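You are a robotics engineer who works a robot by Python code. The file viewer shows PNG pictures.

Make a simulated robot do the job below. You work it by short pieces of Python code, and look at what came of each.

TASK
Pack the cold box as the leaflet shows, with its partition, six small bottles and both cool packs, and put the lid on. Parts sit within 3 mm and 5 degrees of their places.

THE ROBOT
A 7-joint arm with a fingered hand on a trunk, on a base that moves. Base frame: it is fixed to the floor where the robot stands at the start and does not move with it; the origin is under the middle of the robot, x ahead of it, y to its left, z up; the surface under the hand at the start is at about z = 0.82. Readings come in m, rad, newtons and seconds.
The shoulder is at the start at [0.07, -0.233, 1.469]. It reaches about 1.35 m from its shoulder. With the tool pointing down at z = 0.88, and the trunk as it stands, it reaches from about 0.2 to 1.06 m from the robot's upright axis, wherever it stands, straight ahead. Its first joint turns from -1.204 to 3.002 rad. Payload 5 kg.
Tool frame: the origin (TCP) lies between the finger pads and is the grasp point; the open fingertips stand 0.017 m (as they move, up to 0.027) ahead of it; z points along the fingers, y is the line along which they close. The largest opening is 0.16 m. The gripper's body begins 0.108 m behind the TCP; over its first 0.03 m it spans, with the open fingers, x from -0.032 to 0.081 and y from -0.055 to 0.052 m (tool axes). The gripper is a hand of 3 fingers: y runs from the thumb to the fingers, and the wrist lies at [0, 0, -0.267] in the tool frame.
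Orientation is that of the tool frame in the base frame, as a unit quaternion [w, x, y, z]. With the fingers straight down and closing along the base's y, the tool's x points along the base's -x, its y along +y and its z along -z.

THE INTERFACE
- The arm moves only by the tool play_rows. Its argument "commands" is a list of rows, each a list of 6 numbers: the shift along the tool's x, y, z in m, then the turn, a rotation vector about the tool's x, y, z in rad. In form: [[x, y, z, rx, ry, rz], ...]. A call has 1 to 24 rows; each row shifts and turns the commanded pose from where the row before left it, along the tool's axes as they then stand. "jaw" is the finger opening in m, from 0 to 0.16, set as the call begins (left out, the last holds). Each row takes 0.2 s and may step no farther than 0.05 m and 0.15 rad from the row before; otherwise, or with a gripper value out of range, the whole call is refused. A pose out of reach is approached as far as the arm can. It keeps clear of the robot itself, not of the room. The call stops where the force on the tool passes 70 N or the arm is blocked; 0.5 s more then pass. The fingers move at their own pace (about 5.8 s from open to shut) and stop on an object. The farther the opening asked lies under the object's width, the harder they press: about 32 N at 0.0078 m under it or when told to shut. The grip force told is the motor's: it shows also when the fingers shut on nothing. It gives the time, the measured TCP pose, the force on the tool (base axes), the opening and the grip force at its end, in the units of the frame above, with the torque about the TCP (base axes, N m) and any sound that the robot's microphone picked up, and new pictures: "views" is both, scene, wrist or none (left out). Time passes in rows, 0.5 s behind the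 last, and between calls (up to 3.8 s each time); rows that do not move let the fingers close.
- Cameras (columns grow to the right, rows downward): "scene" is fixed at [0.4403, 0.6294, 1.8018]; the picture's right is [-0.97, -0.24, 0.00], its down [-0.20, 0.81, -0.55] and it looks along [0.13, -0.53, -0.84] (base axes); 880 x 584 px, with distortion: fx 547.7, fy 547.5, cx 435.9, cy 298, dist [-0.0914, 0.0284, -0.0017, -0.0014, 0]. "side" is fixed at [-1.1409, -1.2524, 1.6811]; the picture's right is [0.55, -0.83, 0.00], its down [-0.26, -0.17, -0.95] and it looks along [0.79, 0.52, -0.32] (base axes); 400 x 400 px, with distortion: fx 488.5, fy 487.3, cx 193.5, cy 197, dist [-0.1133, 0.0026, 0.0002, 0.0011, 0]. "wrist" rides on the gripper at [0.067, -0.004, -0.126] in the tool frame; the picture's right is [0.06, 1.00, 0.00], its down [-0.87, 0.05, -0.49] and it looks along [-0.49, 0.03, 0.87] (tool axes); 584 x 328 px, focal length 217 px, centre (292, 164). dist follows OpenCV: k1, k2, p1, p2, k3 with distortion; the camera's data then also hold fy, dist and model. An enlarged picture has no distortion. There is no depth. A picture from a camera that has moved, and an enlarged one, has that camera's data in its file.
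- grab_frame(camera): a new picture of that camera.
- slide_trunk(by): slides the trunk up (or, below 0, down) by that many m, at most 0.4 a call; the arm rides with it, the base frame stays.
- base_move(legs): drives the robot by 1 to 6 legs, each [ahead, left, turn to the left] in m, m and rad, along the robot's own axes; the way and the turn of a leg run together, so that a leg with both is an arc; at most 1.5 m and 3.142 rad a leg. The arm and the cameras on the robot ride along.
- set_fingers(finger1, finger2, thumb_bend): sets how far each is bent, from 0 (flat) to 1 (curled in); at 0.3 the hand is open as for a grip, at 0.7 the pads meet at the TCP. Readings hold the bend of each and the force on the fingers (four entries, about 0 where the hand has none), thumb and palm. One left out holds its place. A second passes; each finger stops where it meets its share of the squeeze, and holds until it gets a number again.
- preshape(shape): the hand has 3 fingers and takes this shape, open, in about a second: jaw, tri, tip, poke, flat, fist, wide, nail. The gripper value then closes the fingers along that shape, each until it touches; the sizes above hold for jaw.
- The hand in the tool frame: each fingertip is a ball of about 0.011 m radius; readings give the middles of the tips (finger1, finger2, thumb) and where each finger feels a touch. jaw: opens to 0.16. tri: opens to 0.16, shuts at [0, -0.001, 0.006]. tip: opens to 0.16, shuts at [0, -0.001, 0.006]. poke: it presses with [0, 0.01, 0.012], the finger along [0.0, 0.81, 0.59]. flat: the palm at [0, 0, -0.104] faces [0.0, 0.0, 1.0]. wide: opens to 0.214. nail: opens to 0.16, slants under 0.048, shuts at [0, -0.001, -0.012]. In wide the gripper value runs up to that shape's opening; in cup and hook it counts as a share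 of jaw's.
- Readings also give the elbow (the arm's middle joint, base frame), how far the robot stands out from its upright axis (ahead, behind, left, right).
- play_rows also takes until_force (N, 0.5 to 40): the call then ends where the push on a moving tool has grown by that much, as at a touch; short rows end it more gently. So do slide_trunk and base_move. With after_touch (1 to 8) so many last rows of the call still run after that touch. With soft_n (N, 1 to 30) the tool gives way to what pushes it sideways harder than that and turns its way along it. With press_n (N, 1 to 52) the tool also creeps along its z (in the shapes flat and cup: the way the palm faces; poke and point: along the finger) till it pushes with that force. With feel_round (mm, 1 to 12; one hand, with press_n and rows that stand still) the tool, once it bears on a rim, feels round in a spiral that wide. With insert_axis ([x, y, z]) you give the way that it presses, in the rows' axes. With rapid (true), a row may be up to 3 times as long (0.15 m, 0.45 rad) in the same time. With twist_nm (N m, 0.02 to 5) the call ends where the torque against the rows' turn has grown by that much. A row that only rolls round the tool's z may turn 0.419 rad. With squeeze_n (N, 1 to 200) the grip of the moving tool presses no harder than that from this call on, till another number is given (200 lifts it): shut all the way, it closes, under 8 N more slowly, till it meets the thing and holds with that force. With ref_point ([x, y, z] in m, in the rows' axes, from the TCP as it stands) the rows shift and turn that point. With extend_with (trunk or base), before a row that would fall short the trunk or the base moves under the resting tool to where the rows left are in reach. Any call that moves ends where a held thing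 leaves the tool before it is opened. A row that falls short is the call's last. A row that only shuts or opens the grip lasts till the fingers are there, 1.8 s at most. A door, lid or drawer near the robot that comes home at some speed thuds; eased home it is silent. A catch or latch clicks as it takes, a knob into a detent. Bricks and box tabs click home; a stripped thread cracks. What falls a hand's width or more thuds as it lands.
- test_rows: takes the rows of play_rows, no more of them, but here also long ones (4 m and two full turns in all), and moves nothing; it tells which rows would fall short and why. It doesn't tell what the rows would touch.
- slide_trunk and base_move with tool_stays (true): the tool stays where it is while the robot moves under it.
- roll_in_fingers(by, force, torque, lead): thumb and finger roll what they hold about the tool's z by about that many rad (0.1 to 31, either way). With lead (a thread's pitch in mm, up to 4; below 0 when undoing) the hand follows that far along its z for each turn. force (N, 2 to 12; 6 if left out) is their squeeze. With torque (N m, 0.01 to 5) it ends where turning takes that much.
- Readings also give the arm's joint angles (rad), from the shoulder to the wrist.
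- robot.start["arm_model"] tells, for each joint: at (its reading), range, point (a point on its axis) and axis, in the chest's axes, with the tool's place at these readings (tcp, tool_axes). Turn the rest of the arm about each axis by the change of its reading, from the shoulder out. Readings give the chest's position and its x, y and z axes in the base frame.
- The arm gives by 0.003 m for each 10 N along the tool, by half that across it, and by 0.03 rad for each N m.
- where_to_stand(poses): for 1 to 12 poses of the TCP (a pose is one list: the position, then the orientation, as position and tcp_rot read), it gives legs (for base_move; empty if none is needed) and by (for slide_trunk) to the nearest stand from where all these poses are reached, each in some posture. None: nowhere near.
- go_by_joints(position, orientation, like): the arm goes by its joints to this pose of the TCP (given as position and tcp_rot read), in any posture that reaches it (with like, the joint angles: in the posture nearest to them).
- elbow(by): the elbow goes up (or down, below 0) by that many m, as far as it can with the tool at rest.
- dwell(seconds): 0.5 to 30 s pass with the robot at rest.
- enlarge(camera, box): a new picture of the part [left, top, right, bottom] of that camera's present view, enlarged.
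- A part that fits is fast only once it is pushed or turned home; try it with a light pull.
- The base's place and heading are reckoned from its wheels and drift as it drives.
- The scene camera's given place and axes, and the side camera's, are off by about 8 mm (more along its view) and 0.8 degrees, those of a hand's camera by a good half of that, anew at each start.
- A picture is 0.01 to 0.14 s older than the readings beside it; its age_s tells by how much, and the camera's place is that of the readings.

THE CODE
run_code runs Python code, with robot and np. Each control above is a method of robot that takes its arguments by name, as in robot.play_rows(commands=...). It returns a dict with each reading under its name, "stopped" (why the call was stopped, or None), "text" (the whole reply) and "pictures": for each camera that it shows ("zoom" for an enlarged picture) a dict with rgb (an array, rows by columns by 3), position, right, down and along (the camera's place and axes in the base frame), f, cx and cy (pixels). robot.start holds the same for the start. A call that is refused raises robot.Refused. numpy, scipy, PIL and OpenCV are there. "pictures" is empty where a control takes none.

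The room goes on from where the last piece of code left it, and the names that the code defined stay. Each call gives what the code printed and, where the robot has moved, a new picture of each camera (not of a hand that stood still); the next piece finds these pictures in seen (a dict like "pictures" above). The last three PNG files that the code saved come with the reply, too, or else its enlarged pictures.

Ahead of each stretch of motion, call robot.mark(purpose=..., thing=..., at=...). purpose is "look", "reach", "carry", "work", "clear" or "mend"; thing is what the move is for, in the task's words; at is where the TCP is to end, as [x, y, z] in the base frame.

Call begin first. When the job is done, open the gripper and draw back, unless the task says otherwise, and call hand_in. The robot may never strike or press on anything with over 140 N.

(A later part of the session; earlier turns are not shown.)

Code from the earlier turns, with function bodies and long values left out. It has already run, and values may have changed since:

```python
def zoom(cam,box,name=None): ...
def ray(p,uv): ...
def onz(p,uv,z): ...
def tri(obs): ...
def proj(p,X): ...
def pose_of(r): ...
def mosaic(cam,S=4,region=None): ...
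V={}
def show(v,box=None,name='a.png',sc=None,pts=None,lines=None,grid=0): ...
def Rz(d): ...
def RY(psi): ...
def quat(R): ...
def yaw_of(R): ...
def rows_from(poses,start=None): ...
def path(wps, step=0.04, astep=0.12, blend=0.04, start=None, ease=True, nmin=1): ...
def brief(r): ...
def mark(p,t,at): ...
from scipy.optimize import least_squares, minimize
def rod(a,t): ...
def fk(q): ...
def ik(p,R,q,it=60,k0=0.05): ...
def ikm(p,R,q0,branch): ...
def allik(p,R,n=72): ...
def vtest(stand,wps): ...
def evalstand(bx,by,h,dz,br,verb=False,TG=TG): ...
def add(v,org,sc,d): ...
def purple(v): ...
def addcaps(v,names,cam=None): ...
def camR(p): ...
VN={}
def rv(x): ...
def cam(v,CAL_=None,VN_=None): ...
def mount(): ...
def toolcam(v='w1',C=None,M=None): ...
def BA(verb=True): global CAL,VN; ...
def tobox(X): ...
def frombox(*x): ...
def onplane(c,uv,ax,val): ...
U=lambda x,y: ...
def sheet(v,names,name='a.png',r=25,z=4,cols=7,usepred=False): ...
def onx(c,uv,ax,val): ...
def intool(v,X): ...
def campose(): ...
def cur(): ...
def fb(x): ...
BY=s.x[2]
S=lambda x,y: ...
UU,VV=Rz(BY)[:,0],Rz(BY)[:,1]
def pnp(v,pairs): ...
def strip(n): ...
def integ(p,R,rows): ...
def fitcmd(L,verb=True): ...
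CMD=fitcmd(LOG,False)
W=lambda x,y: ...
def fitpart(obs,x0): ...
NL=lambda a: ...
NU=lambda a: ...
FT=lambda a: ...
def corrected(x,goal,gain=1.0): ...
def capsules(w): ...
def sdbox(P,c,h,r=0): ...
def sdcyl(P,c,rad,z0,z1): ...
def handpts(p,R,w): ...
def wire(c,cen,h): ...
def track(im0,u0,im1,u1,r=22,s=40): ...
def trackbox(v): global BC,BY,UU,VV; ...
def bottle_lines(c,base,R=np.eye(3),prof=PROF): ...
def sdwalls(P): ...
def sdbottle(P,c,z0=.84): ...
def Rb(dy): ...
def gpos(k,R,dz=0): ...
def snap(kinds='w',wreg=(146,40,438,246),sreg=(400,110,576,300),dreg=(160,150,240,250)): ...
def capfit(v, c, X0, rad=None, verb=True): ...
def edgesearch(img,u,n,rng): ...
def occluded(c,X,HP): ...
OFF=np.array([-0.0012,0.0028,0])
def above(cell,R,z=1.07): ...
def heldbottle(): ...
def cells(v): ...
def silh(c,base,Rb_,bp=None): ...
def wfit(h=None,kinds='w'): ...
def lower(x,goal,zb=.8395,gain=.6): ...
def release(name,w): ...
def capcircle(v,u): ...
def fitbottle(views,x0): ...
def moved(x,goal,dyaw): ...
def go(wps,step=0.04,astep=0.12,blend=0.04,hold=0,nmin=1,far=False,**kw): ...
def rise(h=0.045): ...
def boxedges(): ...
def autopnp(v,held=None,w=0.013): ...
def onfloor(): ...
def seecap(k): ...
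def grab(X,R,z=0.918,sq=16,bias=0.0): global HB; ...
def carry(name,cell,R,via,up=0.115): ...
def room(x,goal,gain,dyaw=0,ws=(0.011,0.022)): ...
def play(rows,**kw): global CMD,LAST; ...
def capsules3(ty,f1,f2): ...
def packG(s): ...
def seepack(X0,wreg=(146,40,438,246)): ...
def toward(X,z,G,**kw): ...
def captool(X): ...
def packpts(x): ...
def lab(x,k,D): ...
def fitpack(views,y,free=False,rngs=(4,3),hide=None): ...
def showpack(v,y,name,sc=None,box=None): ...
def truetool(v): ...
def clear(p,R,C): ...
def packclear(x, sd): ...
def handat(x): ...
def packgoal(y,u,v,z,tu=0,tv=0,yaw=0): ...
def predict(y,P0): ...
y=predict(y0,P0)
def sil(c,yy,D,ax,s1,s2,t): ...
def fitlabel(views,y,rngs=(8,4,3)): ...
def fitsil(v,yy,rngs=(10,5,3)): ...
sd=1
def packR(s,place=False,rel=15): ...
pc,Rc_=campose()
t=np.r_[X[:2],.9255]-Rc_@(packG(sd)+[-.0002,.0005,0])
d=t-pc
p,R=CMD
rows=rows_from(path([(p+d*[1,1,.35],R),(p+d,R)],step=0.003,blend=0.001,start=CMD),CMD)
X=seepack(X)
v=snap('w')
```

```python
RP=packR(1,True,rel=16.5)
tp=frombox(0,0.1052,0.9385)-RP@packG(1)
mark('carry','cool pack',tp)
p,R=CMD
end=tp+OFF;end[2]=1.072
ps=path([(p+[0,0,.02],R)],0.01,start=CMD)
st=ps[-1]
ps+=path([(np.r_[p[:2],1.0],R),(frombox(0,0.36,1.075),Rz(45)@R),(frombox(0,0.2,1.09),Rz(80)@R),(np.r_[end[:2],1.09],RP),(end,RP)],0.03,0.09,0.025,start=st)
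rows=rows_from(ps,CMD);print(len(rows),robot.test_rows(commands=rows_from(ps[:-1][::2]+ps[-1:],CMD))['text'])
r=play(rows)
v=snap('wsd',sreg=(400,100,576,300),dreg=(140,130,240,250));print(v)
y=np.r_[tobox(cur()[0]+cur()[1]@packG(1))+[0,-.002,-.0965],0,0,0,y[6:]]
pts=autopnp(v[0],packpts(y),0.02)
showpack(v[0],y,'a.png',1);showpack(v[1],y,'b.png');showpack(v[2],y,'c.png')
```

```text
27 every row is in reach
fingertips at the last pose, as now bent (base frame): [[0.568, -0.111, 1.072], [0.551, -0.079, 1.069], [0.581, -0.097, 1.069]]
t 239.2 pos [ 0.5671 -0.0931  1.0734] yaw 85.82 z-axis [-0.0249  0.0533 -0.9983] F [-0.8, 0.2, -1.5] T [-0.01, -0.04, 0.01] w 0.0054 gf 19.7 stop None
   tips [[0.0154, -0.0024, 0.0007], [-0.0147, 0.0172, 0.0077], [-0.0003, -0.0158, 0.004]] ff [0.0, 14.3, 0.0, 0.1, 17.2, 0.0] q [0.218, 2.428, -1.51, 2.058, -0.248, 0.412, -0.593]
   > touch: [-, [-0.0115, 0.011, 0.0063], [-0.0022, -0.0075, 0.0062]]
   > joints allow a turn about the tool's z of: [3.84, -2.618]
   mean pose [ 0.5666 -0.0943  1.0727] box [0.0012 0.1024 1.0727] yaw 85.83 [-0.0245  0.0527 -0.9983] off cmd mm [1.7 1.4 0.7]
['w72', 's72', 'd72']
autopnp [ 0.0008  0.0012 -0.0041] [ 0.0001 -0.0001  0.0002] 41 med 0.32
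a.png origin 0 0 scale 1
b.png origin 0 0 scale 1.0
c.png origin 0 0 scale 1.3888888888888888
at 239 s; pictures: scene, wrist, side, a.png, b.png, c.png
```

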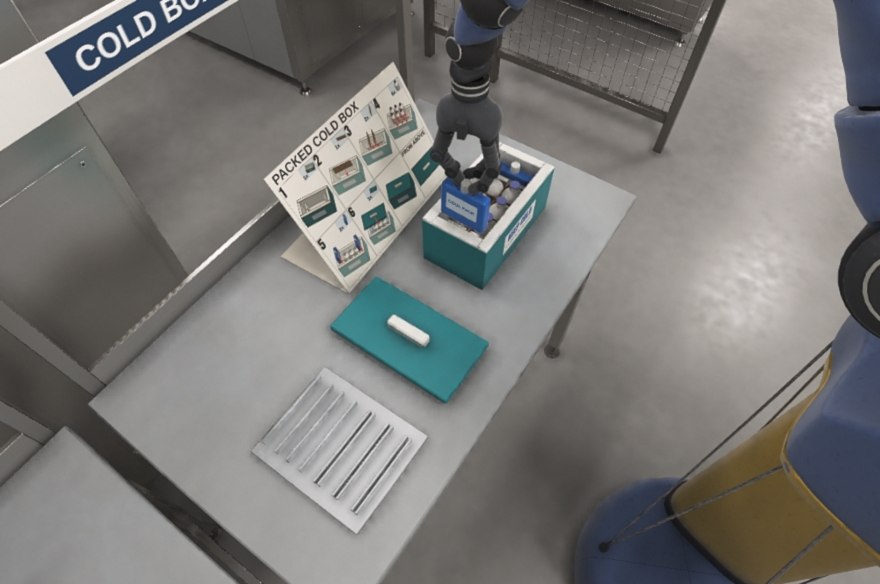

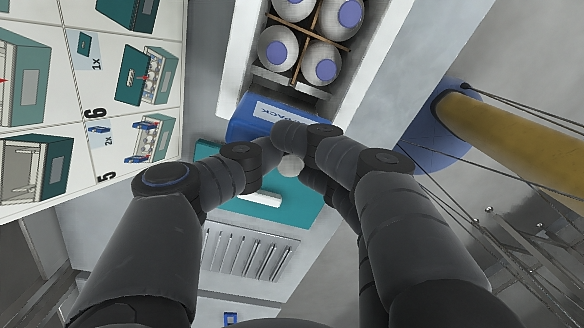

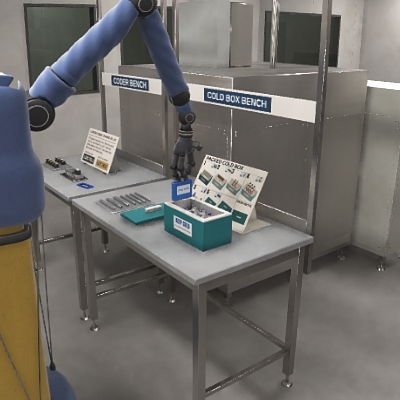

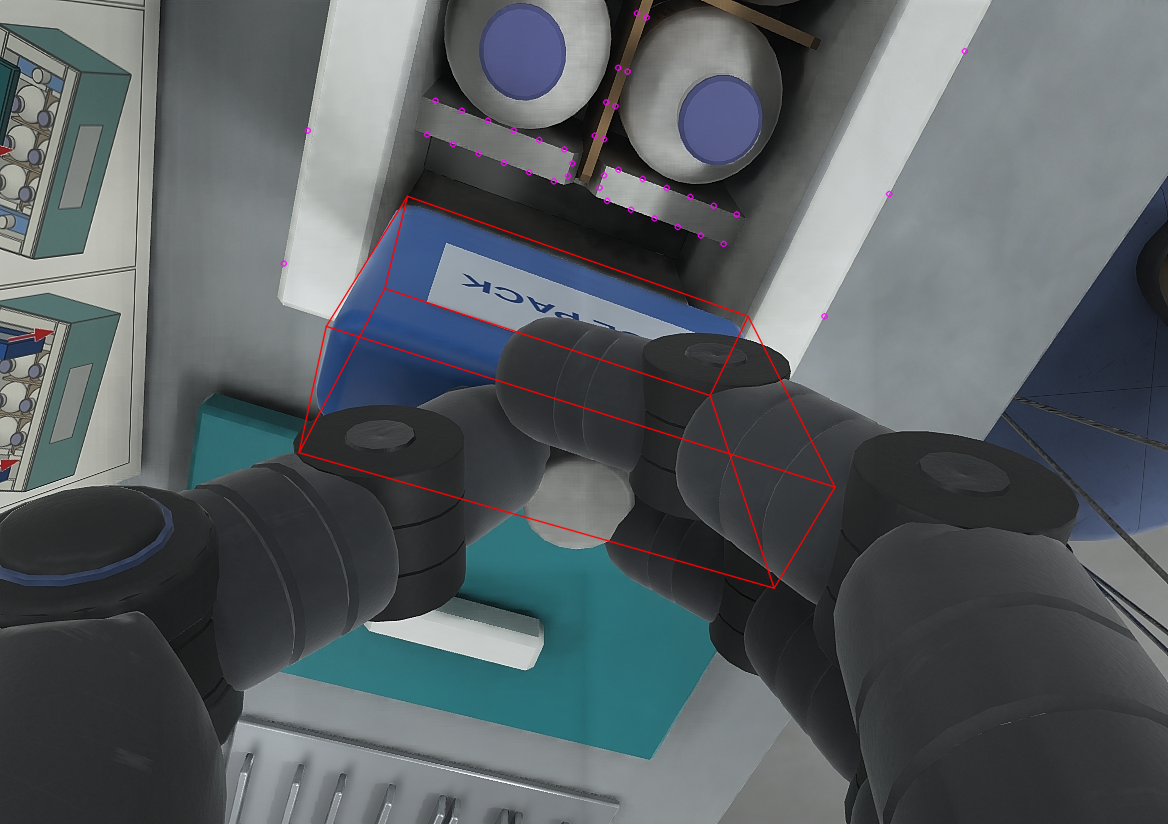

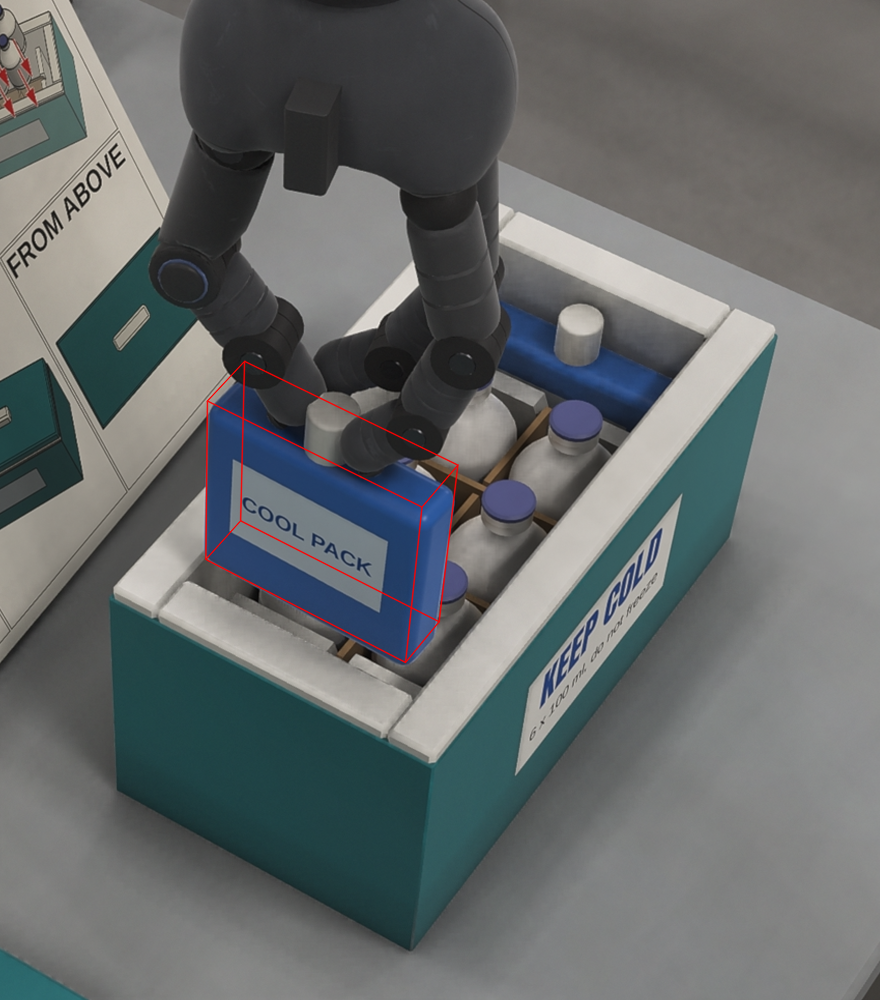

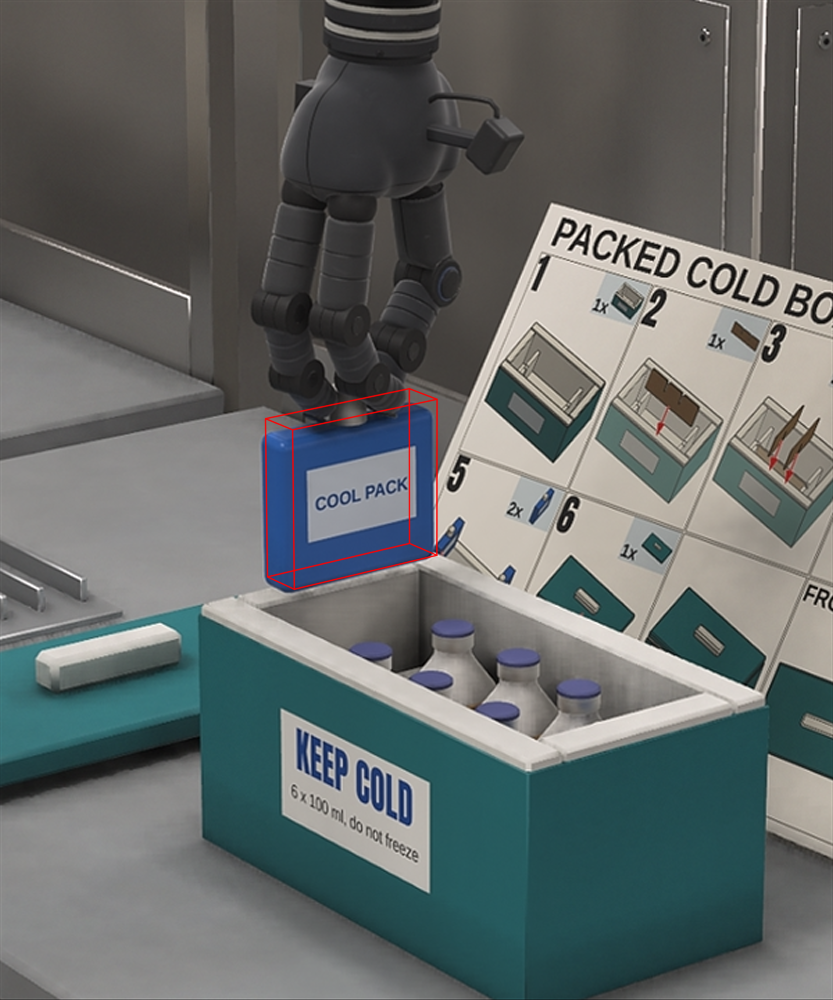

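```python
y=fitpack(['s72','d72'],y,rngs=(10,5,3))
yw=fitpack(['w72','s72','d72'],y,rngs=(3,3))
pc,Rc_=campose();pt_=pc+Rz(BY)@[.0005,-.0005,-.0025]
C=capsules3(-.0152,-.0024,.0174)
res=[]
for vv in np.arange(.1035,.1081,.0005):
    for tu in np.arange(0,3.6,.5):
        for yaw in np.arange(-2,2.1,.5):
            x=np.r_[0,vv,.8425,np.radians([tu,-.5,yaw])];pk=packclear(x,1)
            if pk.min()<0: continue
            h=clear(*handat(x),C);res.append((round(min(pk.min(),h.min()+1),2),round(vv,4),tu,yaw,pk.round(1),h.round(1).tolist()))
res.sort(key=lambda r:-r[0])
for r_ in res[:8]: print(r_)
```

```text
pack base [-0.0002  0.1099  0.9707] rot [ 0.83 -1.06 -0.96] D [0.0349 0.0117 0.0201] {'s72': (38, 0.15), 'd72': (38, 0.28)}
pack base [-0.0004  0.1099  0.9707] rot [ 0.88 -0.91 -1.07] D [0.0349 0.0117 0.0201] {'w72': (1, 0.44), 's72': (38, 0.19), 'd72': (38, 0.29)}
(np.float64(1.63), np.float64(0.107), np.float64(1.5), np.float64(0.0), array([1.6, 1.7]), [[0.7, 13.1, 2.9], [20.6, 3.0, 22.4]])
(np.float64(1.46), np.float64(0.1065), np.float64(1.0), np.float64(-0.5), array([1.7, 1.5]), [[0.6, 13.3, 2.4], [20.8, 3.4, 23.1]])
(np.float64(1.33), np.float64(0.106), np.float64(1.0), np.float64(0.0), array([2.6, 1.3]), [[0.7, 13.3, 3.0], [20.5, 3.3, 22.4]])
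(np.float64(1.27), np.float64(0.107), np.float64(1.5), np.float64(0.5), array([1.3, 1.4]), [[0.3, 13.1, 3.0], [20.7, 3.2, 22.1]])
(np.float64(1.26), np.float64(0.107), np.float64(1.5), np.float64(-0.5), array([1.3, 1.4]), [[1.0, 13.1, 2.7], [20.5, 2.9, 22.7]])
(np.float64(1.25), np.float64(0.1055), np.float64(0.5), np.float64(0.0), array([3. , 1.4]), [[0.2, 13.5, 2.7], [20.8, 3.5, 22.8]])
(np.float64(1.24), np.float64(0.1065), np.float64(1.5), np.float64(0.0), array([2.1, 1.2]), [[1.2, 13.1, 3.4], [20.2, 2.9, 21.9]])
(np.float64(1.21), np.float64(0.1065), np.float64(1.0), np.float64(0.0), array([2.1, 1.8]), [[0.2, 13.3, 2.5], [20.9, 3.5, 22.8]])
at 239 s; pictures: none, as the robot has not moved
```

```python
y0=y.copy();P0=campose()
r=go([packgoal(y,0,.1050,.962,.5,-.7,-0.2),packgoal(y,0,.1052,.945,.5,-.6,0),packgoal(y,0,.1060,.917,.6,-.5,0),packgoal(y,0,.1062,.872,.9,-.5,0)],step=0.006,blend=0.003,until_force=3.0)
y=predict(y0,P0);print('pred',y[:3],np.degrees(y[3:6]))
v=snap('wsd',wreg=(146,0,438,246));print(v)
pts=autopnp(v[0],packpts(y),0.02)
showpack(v[0],y,'a.png',1);showpack(v[1],y,'b.png');showpack(v[2],y,'c.png')
```

```text
t 243.7 pos [ 0.5676 -0.0979  0.976 ] yaw 86.72 z-axis [-0.0268  0.0517 -0.9983] F [-0.1, 0.2, -1.3] T [0.02, -0.03, 0.02] w 0.004 gf 20.3 stop None
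   tips [[0.0154, -0.0024, 0.0007], [-0.0147, 0.0172, 0.0077], [0.0002, -0.0154, 0.0049]] ff [0.0, 14.5, 0.0, 0.1, 15.6, 0.0] q [0.23, 2.264, -1.566, 2.011, -0.216, 0.291, -0.614]
   > touch: [-, [-0.0118, 0.01, 0.0072], [-0.0027, -0.0086, 0.0055]]
   > joints allow a turn about the tool's z of: [3.84, -2.618]
   mean pose [ 0.5675 -0.0984  0.9759] box [0.0034 0.0989 0.9759] yaw 86.67 [-0.0265  0.0518 -0.9983] off cmd mm [0.6 0.5 2.3]
pred [0.0017 0.1071 0.8746] [ 0.8155 -0.9744 -0.1643]
['w73', 's73', 'd73']
autopnp [ 0.      0.0001 -0.0035] [ 0.     -0.      0.0002] 17 med 0.46
a.png origin 0 0 scale 1
b.png origin 0 0 scale 1.0526315789473684
c.png origin 0 0 scale 1.6666666666666667
at 244 s; pictures: scene, wrist, side, a.png, b.png, c.png
```

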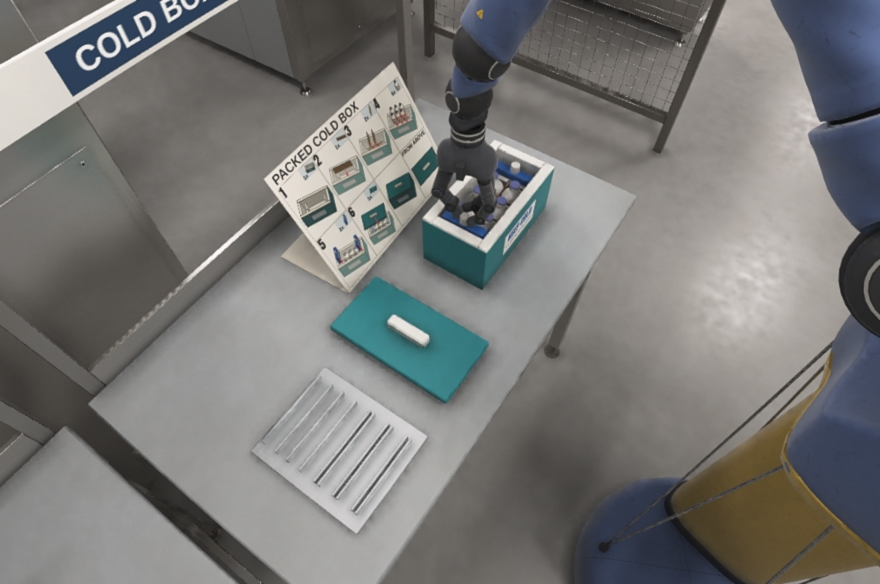

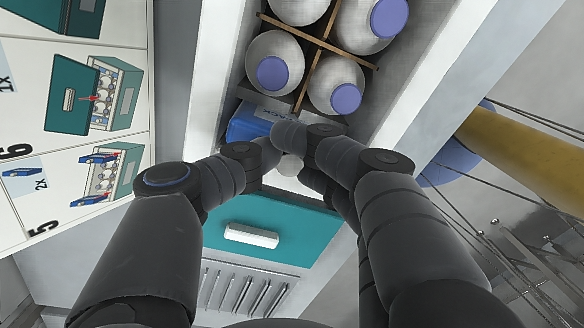

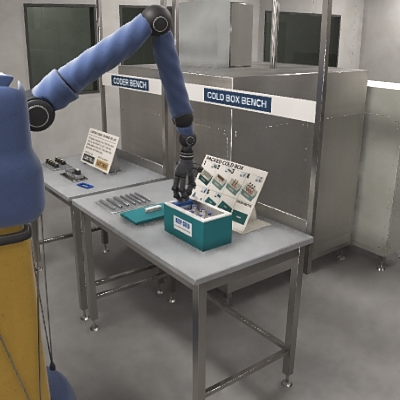

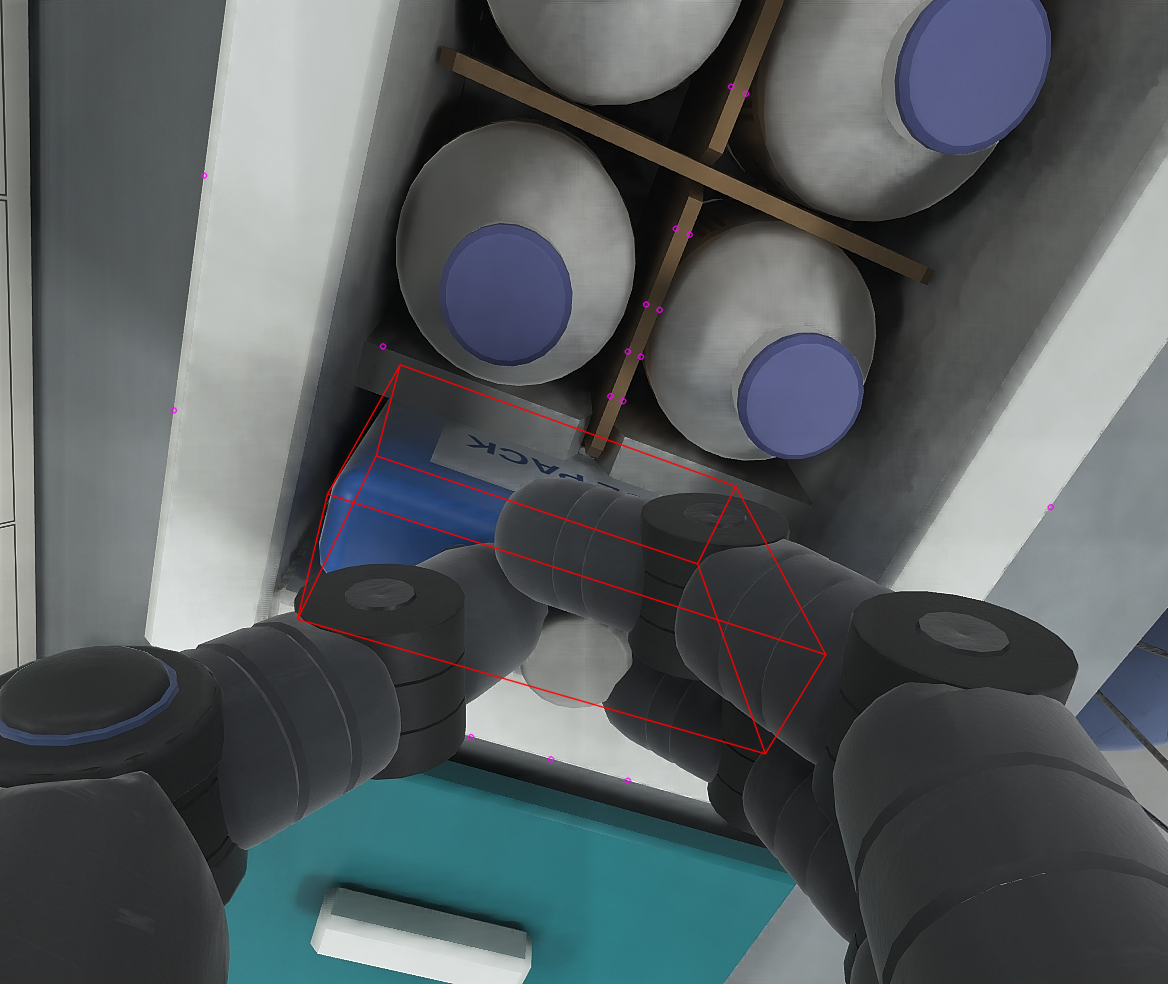

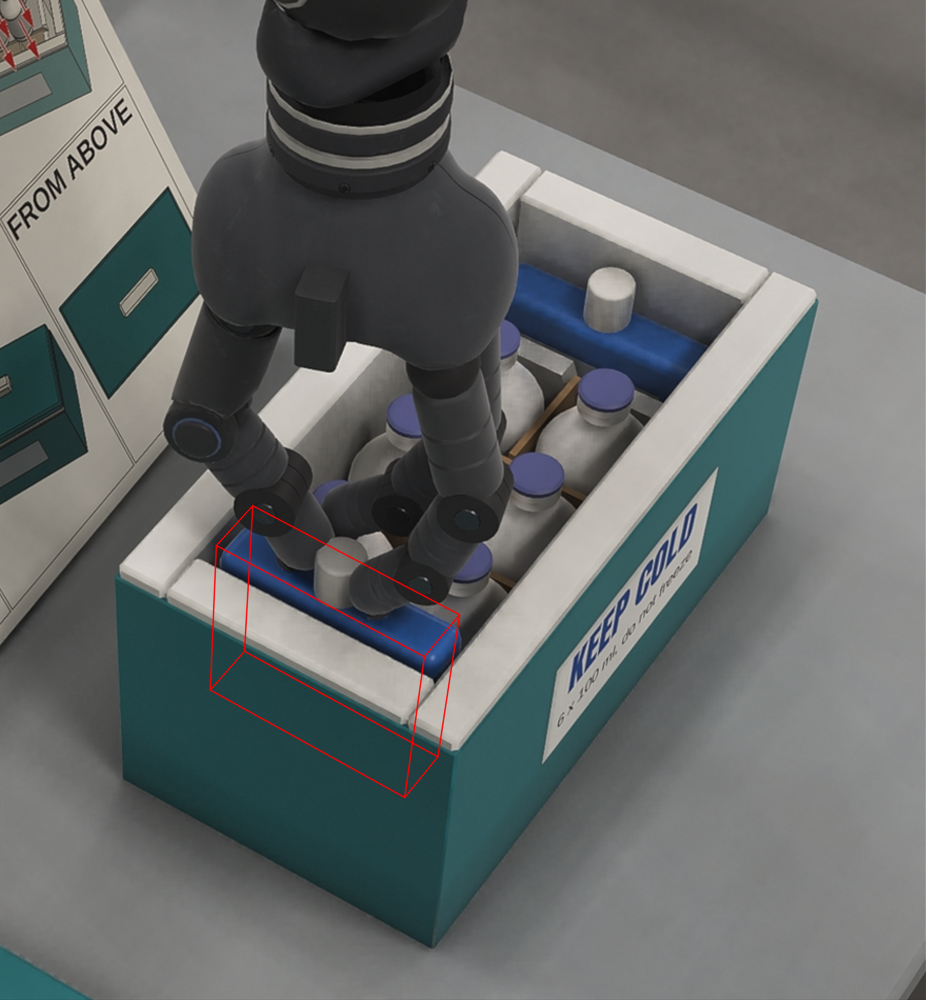

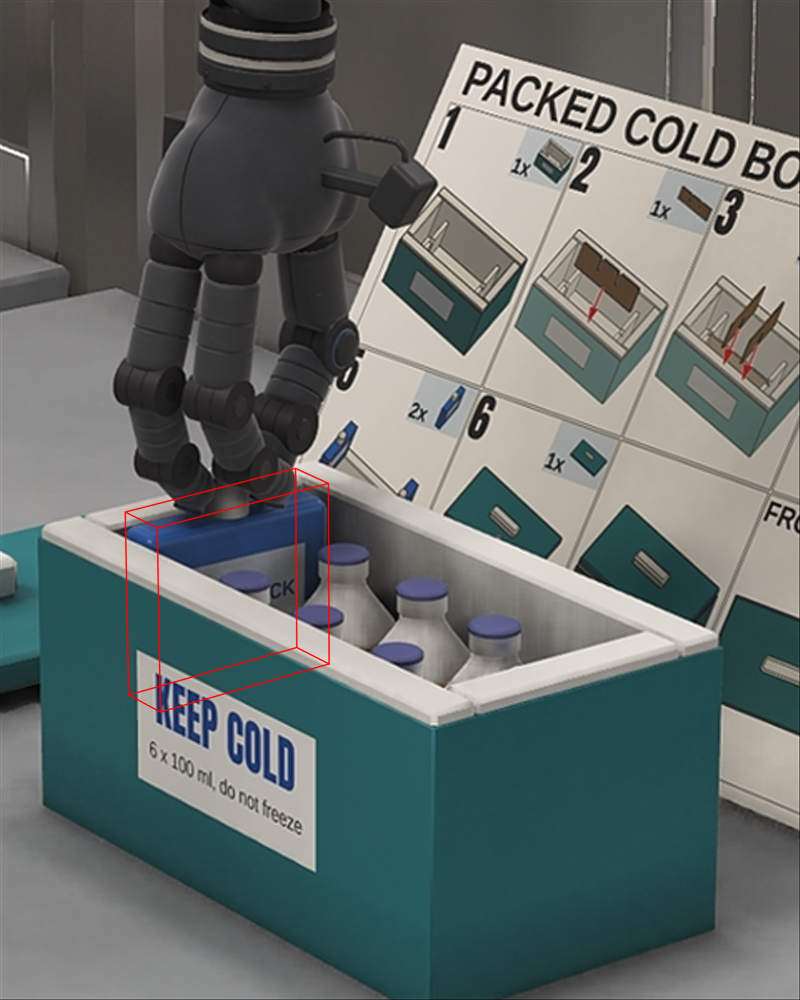

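```python
def capfit(v,X0,rngs=(6,4,3),arc=1.6):
    c=cam(v);img=V[v]['rgb'].astype(np.float32);o=c['position']-X0;ph=np.arctan2(o[1],o[0])+np.pi;x=np.r_[X0[:2],.0098]
    pt=lambda x,t,d=0:np.array([x[0]+(x[2]+d)*np.cos(t),x[1]+(x[2]+d)*np.sin(t),X0[2]])
    for rng in rngs:
        E=[]
        for t in ph+np.linspace(-arc,arc,25):
            u=proj(c,pt(x,t));n=proj(c,pt(x,t,.001))-u;n/=np.linalg.norm(n);e=edgesearch(img,u,n,rng)
            if e is not None: E.append((t,n,e[0]))
        s=least_squares(lambda x:[(proj(c,pt(x,t))-u)@n for t,n,u in E]+[(x[2]-.0098)/.00005],x,x_scale=1e-3,loss='cauchy');x=s.x
    X=np.r_[x[:2],X0[2]];print(v,'cap',tobox(X),'d',(Rz(BY).T@(X-X0)*1000).round(1),len(E),np.median(np.abs(s.fun)).round(2));return X,[proj(c,pt(x,t)) for t in np.linspace(0,6.28,24)]
ct=lambda y:frombox(*(y[:3]+rv(y[3:6])@[0,0,.0992]))
for vv,yy,nm in(('s72',y0,None),('s73',y,'a.png'),('w72',y0,None),('w73',y,'b.png')):
    Xc,pp=capfit(vv,ct(yy),(10,5,3) if vv[0]=='w' else (6,4,3))
    if nm: u=np.mean(pp,0).astype(int);show(vv,(u[0]-120,u[1]-100,u[0]+120,u[1]+100),nm,3,pts=pp)
_=fitpack(['d73'],y)
```

```text
s72 cap [-0.0012  0.1069  1.0699] d [ 0.9 -1.6  0. ] 25 0.4
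s73 cap [-0.0002  0.1036  0.9738] d [-0.2 -2.   0. ] 25 0.54
a.png origin 203 428 scale 3
w72 cap [-0.0019  0.1078  1.0699] d [ 0.2 -0.6  0. ] 23 0.42
w73 cap [-0.0002  0.1037  0.9738] d [-0.2 -1.9  0. ] 19 0.15
b.png origin 453 560 scale 3
pack base [-0.0003  0.1083  0.8741] rot [2.23 0.53 0.1 ] D [0.0349 0.0117 0.0201] {'d73': (15, 0.0)}
at 244 s; pictures: a.png, b.png
```

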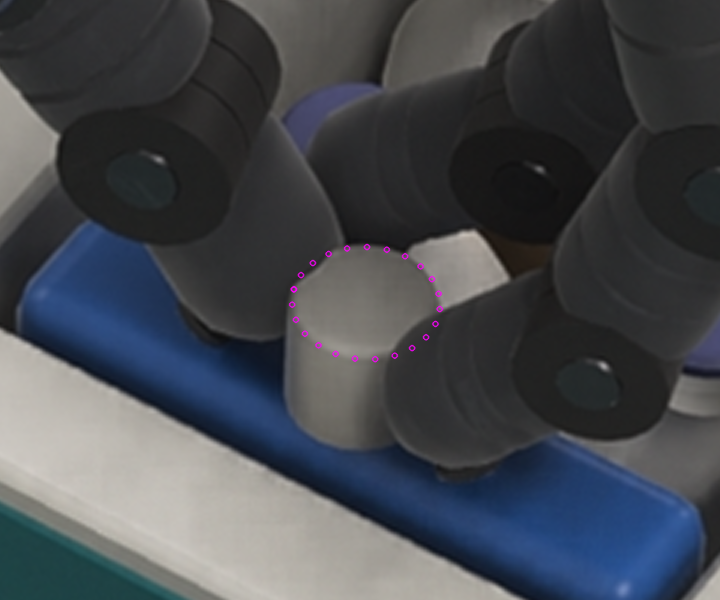

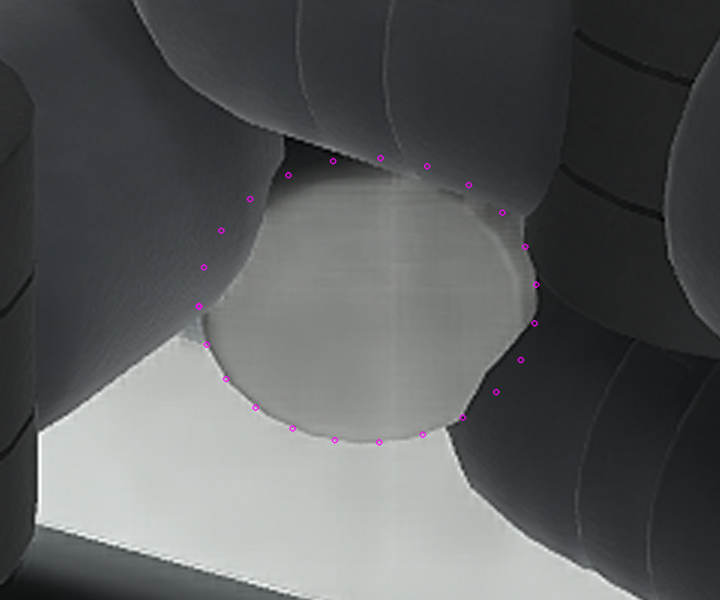

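```python
y[0]-=.0007;y[1]-=.0008;y0=y.copy();P0=campose()
p,R=CMD
rows=rows_from(path([(p+[0,0,-.0340]-0.0006*UU,R)],step=0.004,start=CMD),CMD)
r=play(rows,until_force=2.5)
y=predict(y0,P0);print('pred',y[:3],np.degrees(y[3:6]));print(r['bend'])
v=snap('ws',wreg=(146,0,438,246));print(v);VN[v[0]]=VN['w73'].copy();pts=[]
showpack(v[0],y,'a.png',1);showpack(v[1],y,'b.png');_=capfit(v[1],ct(y))
```

```text
t 246.3 pos [ 0.5661 -0.0982  0.946 ] yaw 86.73 z-axis [-0.0294  0.0602 -0.9978] F [-0.3, -0.3, -0.7] T [-0.03, -0.05, 0.01] w 0.0039 gf 19.9 stop stopped in row 10: the force on the tool changed by as much as was asked; the commanded pose now lies on the row's line, as far along as the tool got
   tips [[0.0154, -0.0024, 0.0007], [-0.0147, 0.0172, 0.0077], [-0.0001, -0.0141, 0.0047]] ff [0.0, 15.4, 0.1, 0.0, 17.3, 0.0] q [0.236, 2.211, -1.585, 1.99, -0.199, 0.267, -0.618]
   > touch: [-, [-0.0116, 0.0104, 0.0063], [-0.003, -0.0078, 0.0061]]
   > joints allow a turn about the tool's z of: [3.84, -2.618]
   > stopped in row 10: the force on the tool changed by as much as was asked; the commanded pose now lies on the row's line, as far along as the tool got
   mean pose [ 0.5662 -0.0984  0.9461] box [0.0021 0.0984 0.9461] yaw 86.71 [-0.0285  0.0598 -0.9978] off cmd mm [-0.1  0.3  6.5]
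pred [-0.0005  0.1067  0.845 ] [ 1.1895 -0.7494 -0.1243]
[0.75, 0.67, 0.68]
['w74', 's74']
a.png origin 0 0 scale 1
b.png origin 0 0 scale 1.0526315789473684
s74 cap [-0.0011  0.1045  0.9442] d [ 0.7 -0.1  0. ] 25 0.52
at 246 s; pictures: scene, wrist, side, a.png, b.png
```

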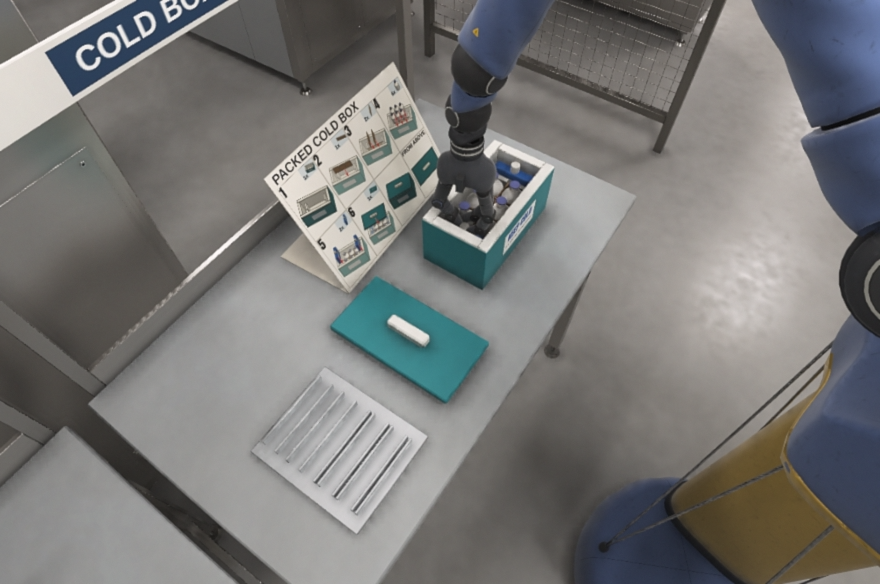

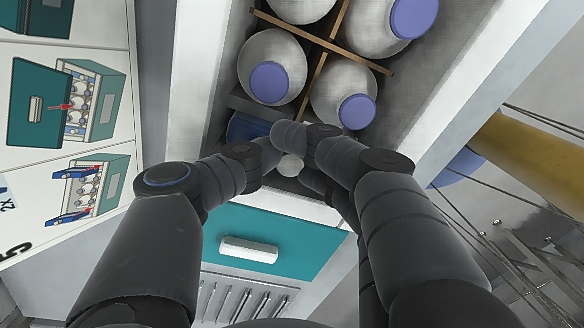

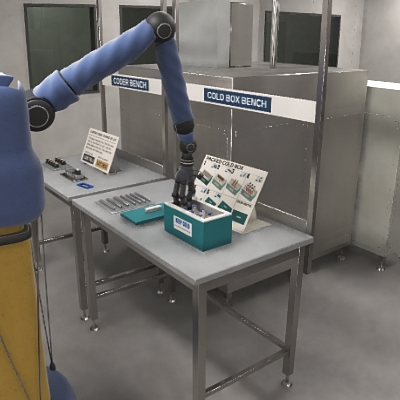

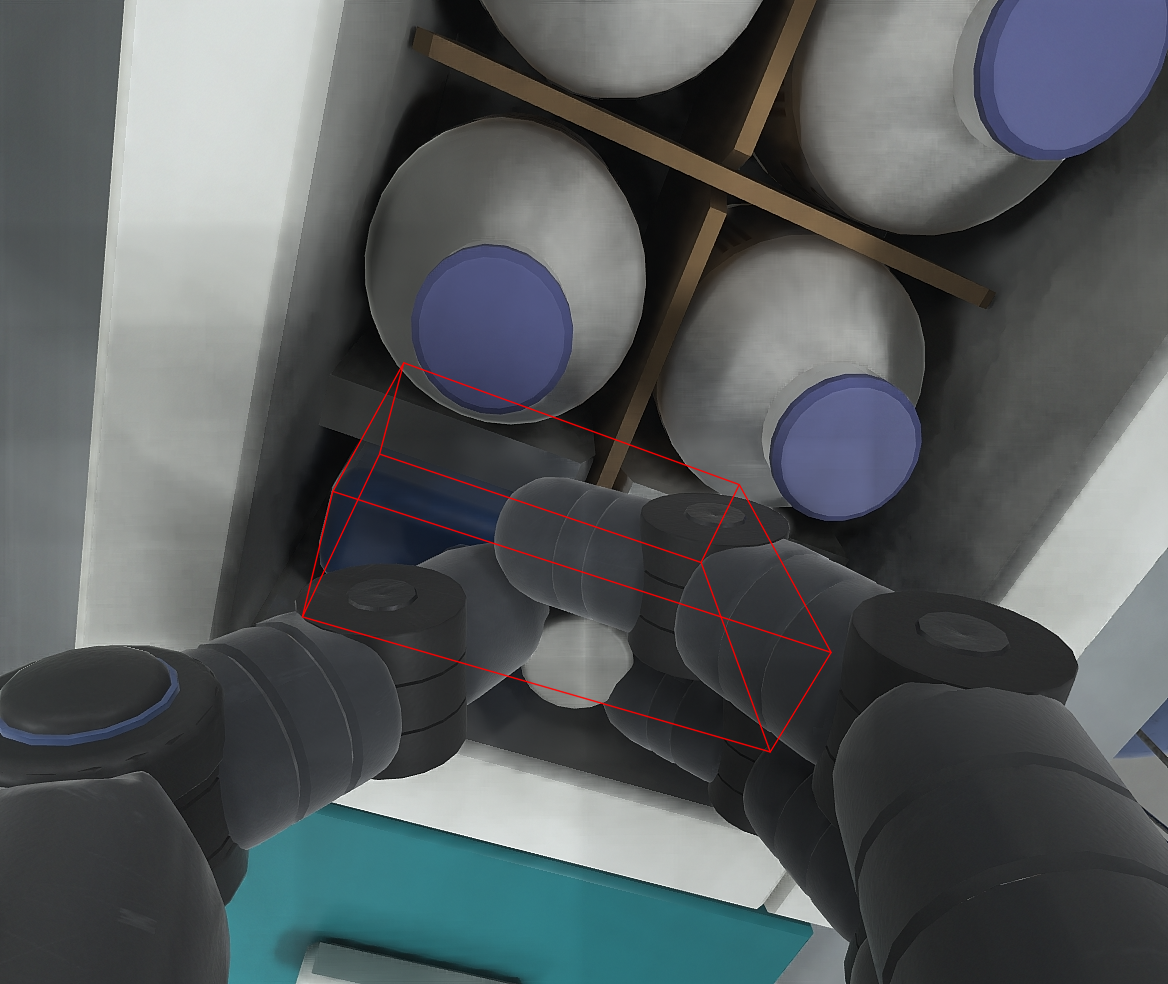

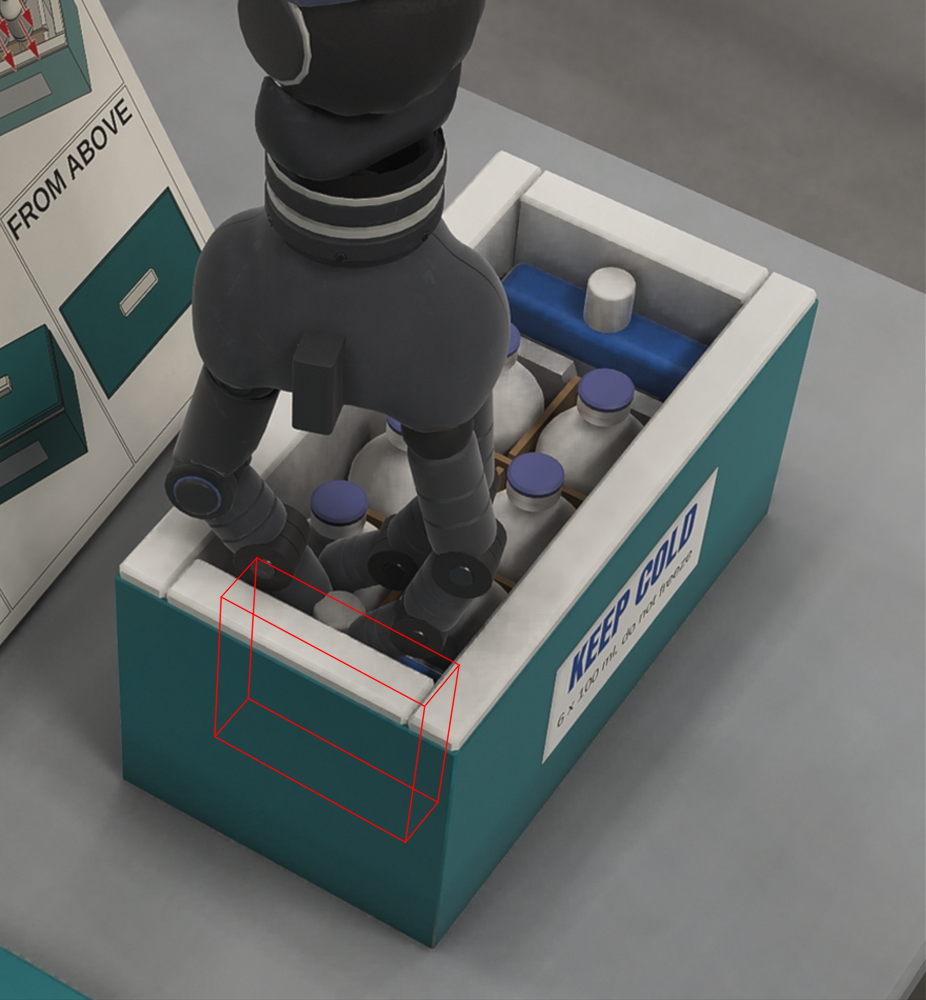

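```python
p,R=cur();mark('clear','cool pack',p+[0,0,.06])
LAST=robot.set_fingers(finger2=0.64,thumb_bend=0.665);print({k:LAST[k] for k in LAST if k in('position','contact_force','fingertips','finger forces','touch','stopped')})
v=snap('w',wreg=(146,0,438,328));show(v[0],sc=.8);print(v)
v=snap('sd',sreg=(320,265,500,415),dreg=(110,190,180,240));print(v)
show(v[0],name='b.png',sc=1.5);show(v[1],name='c.png',sc=3)
```

```text
{'stopped': None, 'position': [0.566, -0.0983, 0.946], 'contact_force': [1.0, -0.9, 1.3], 'finger forces': [0.1, 0.0, 0.0, 0.0, 1.1, 0.0], 'fingertips': [[0.0143, -0.0037, 0.0], [-0.0148, 0.0233, 0.0063], [0.0001, -0.02, 0.0047]], 'touch': [None, None, [0.0065, -0.0213, 0.017]]}
a.png origin 0 0 scale 0.8
['w75']
['s76', 'd76']
b.png origin 0 0 scale 1.5
c.png origin 0 0 scale 3
at 247 s; pictures: scene, wrist, side, a.png, b.png, c.png
```

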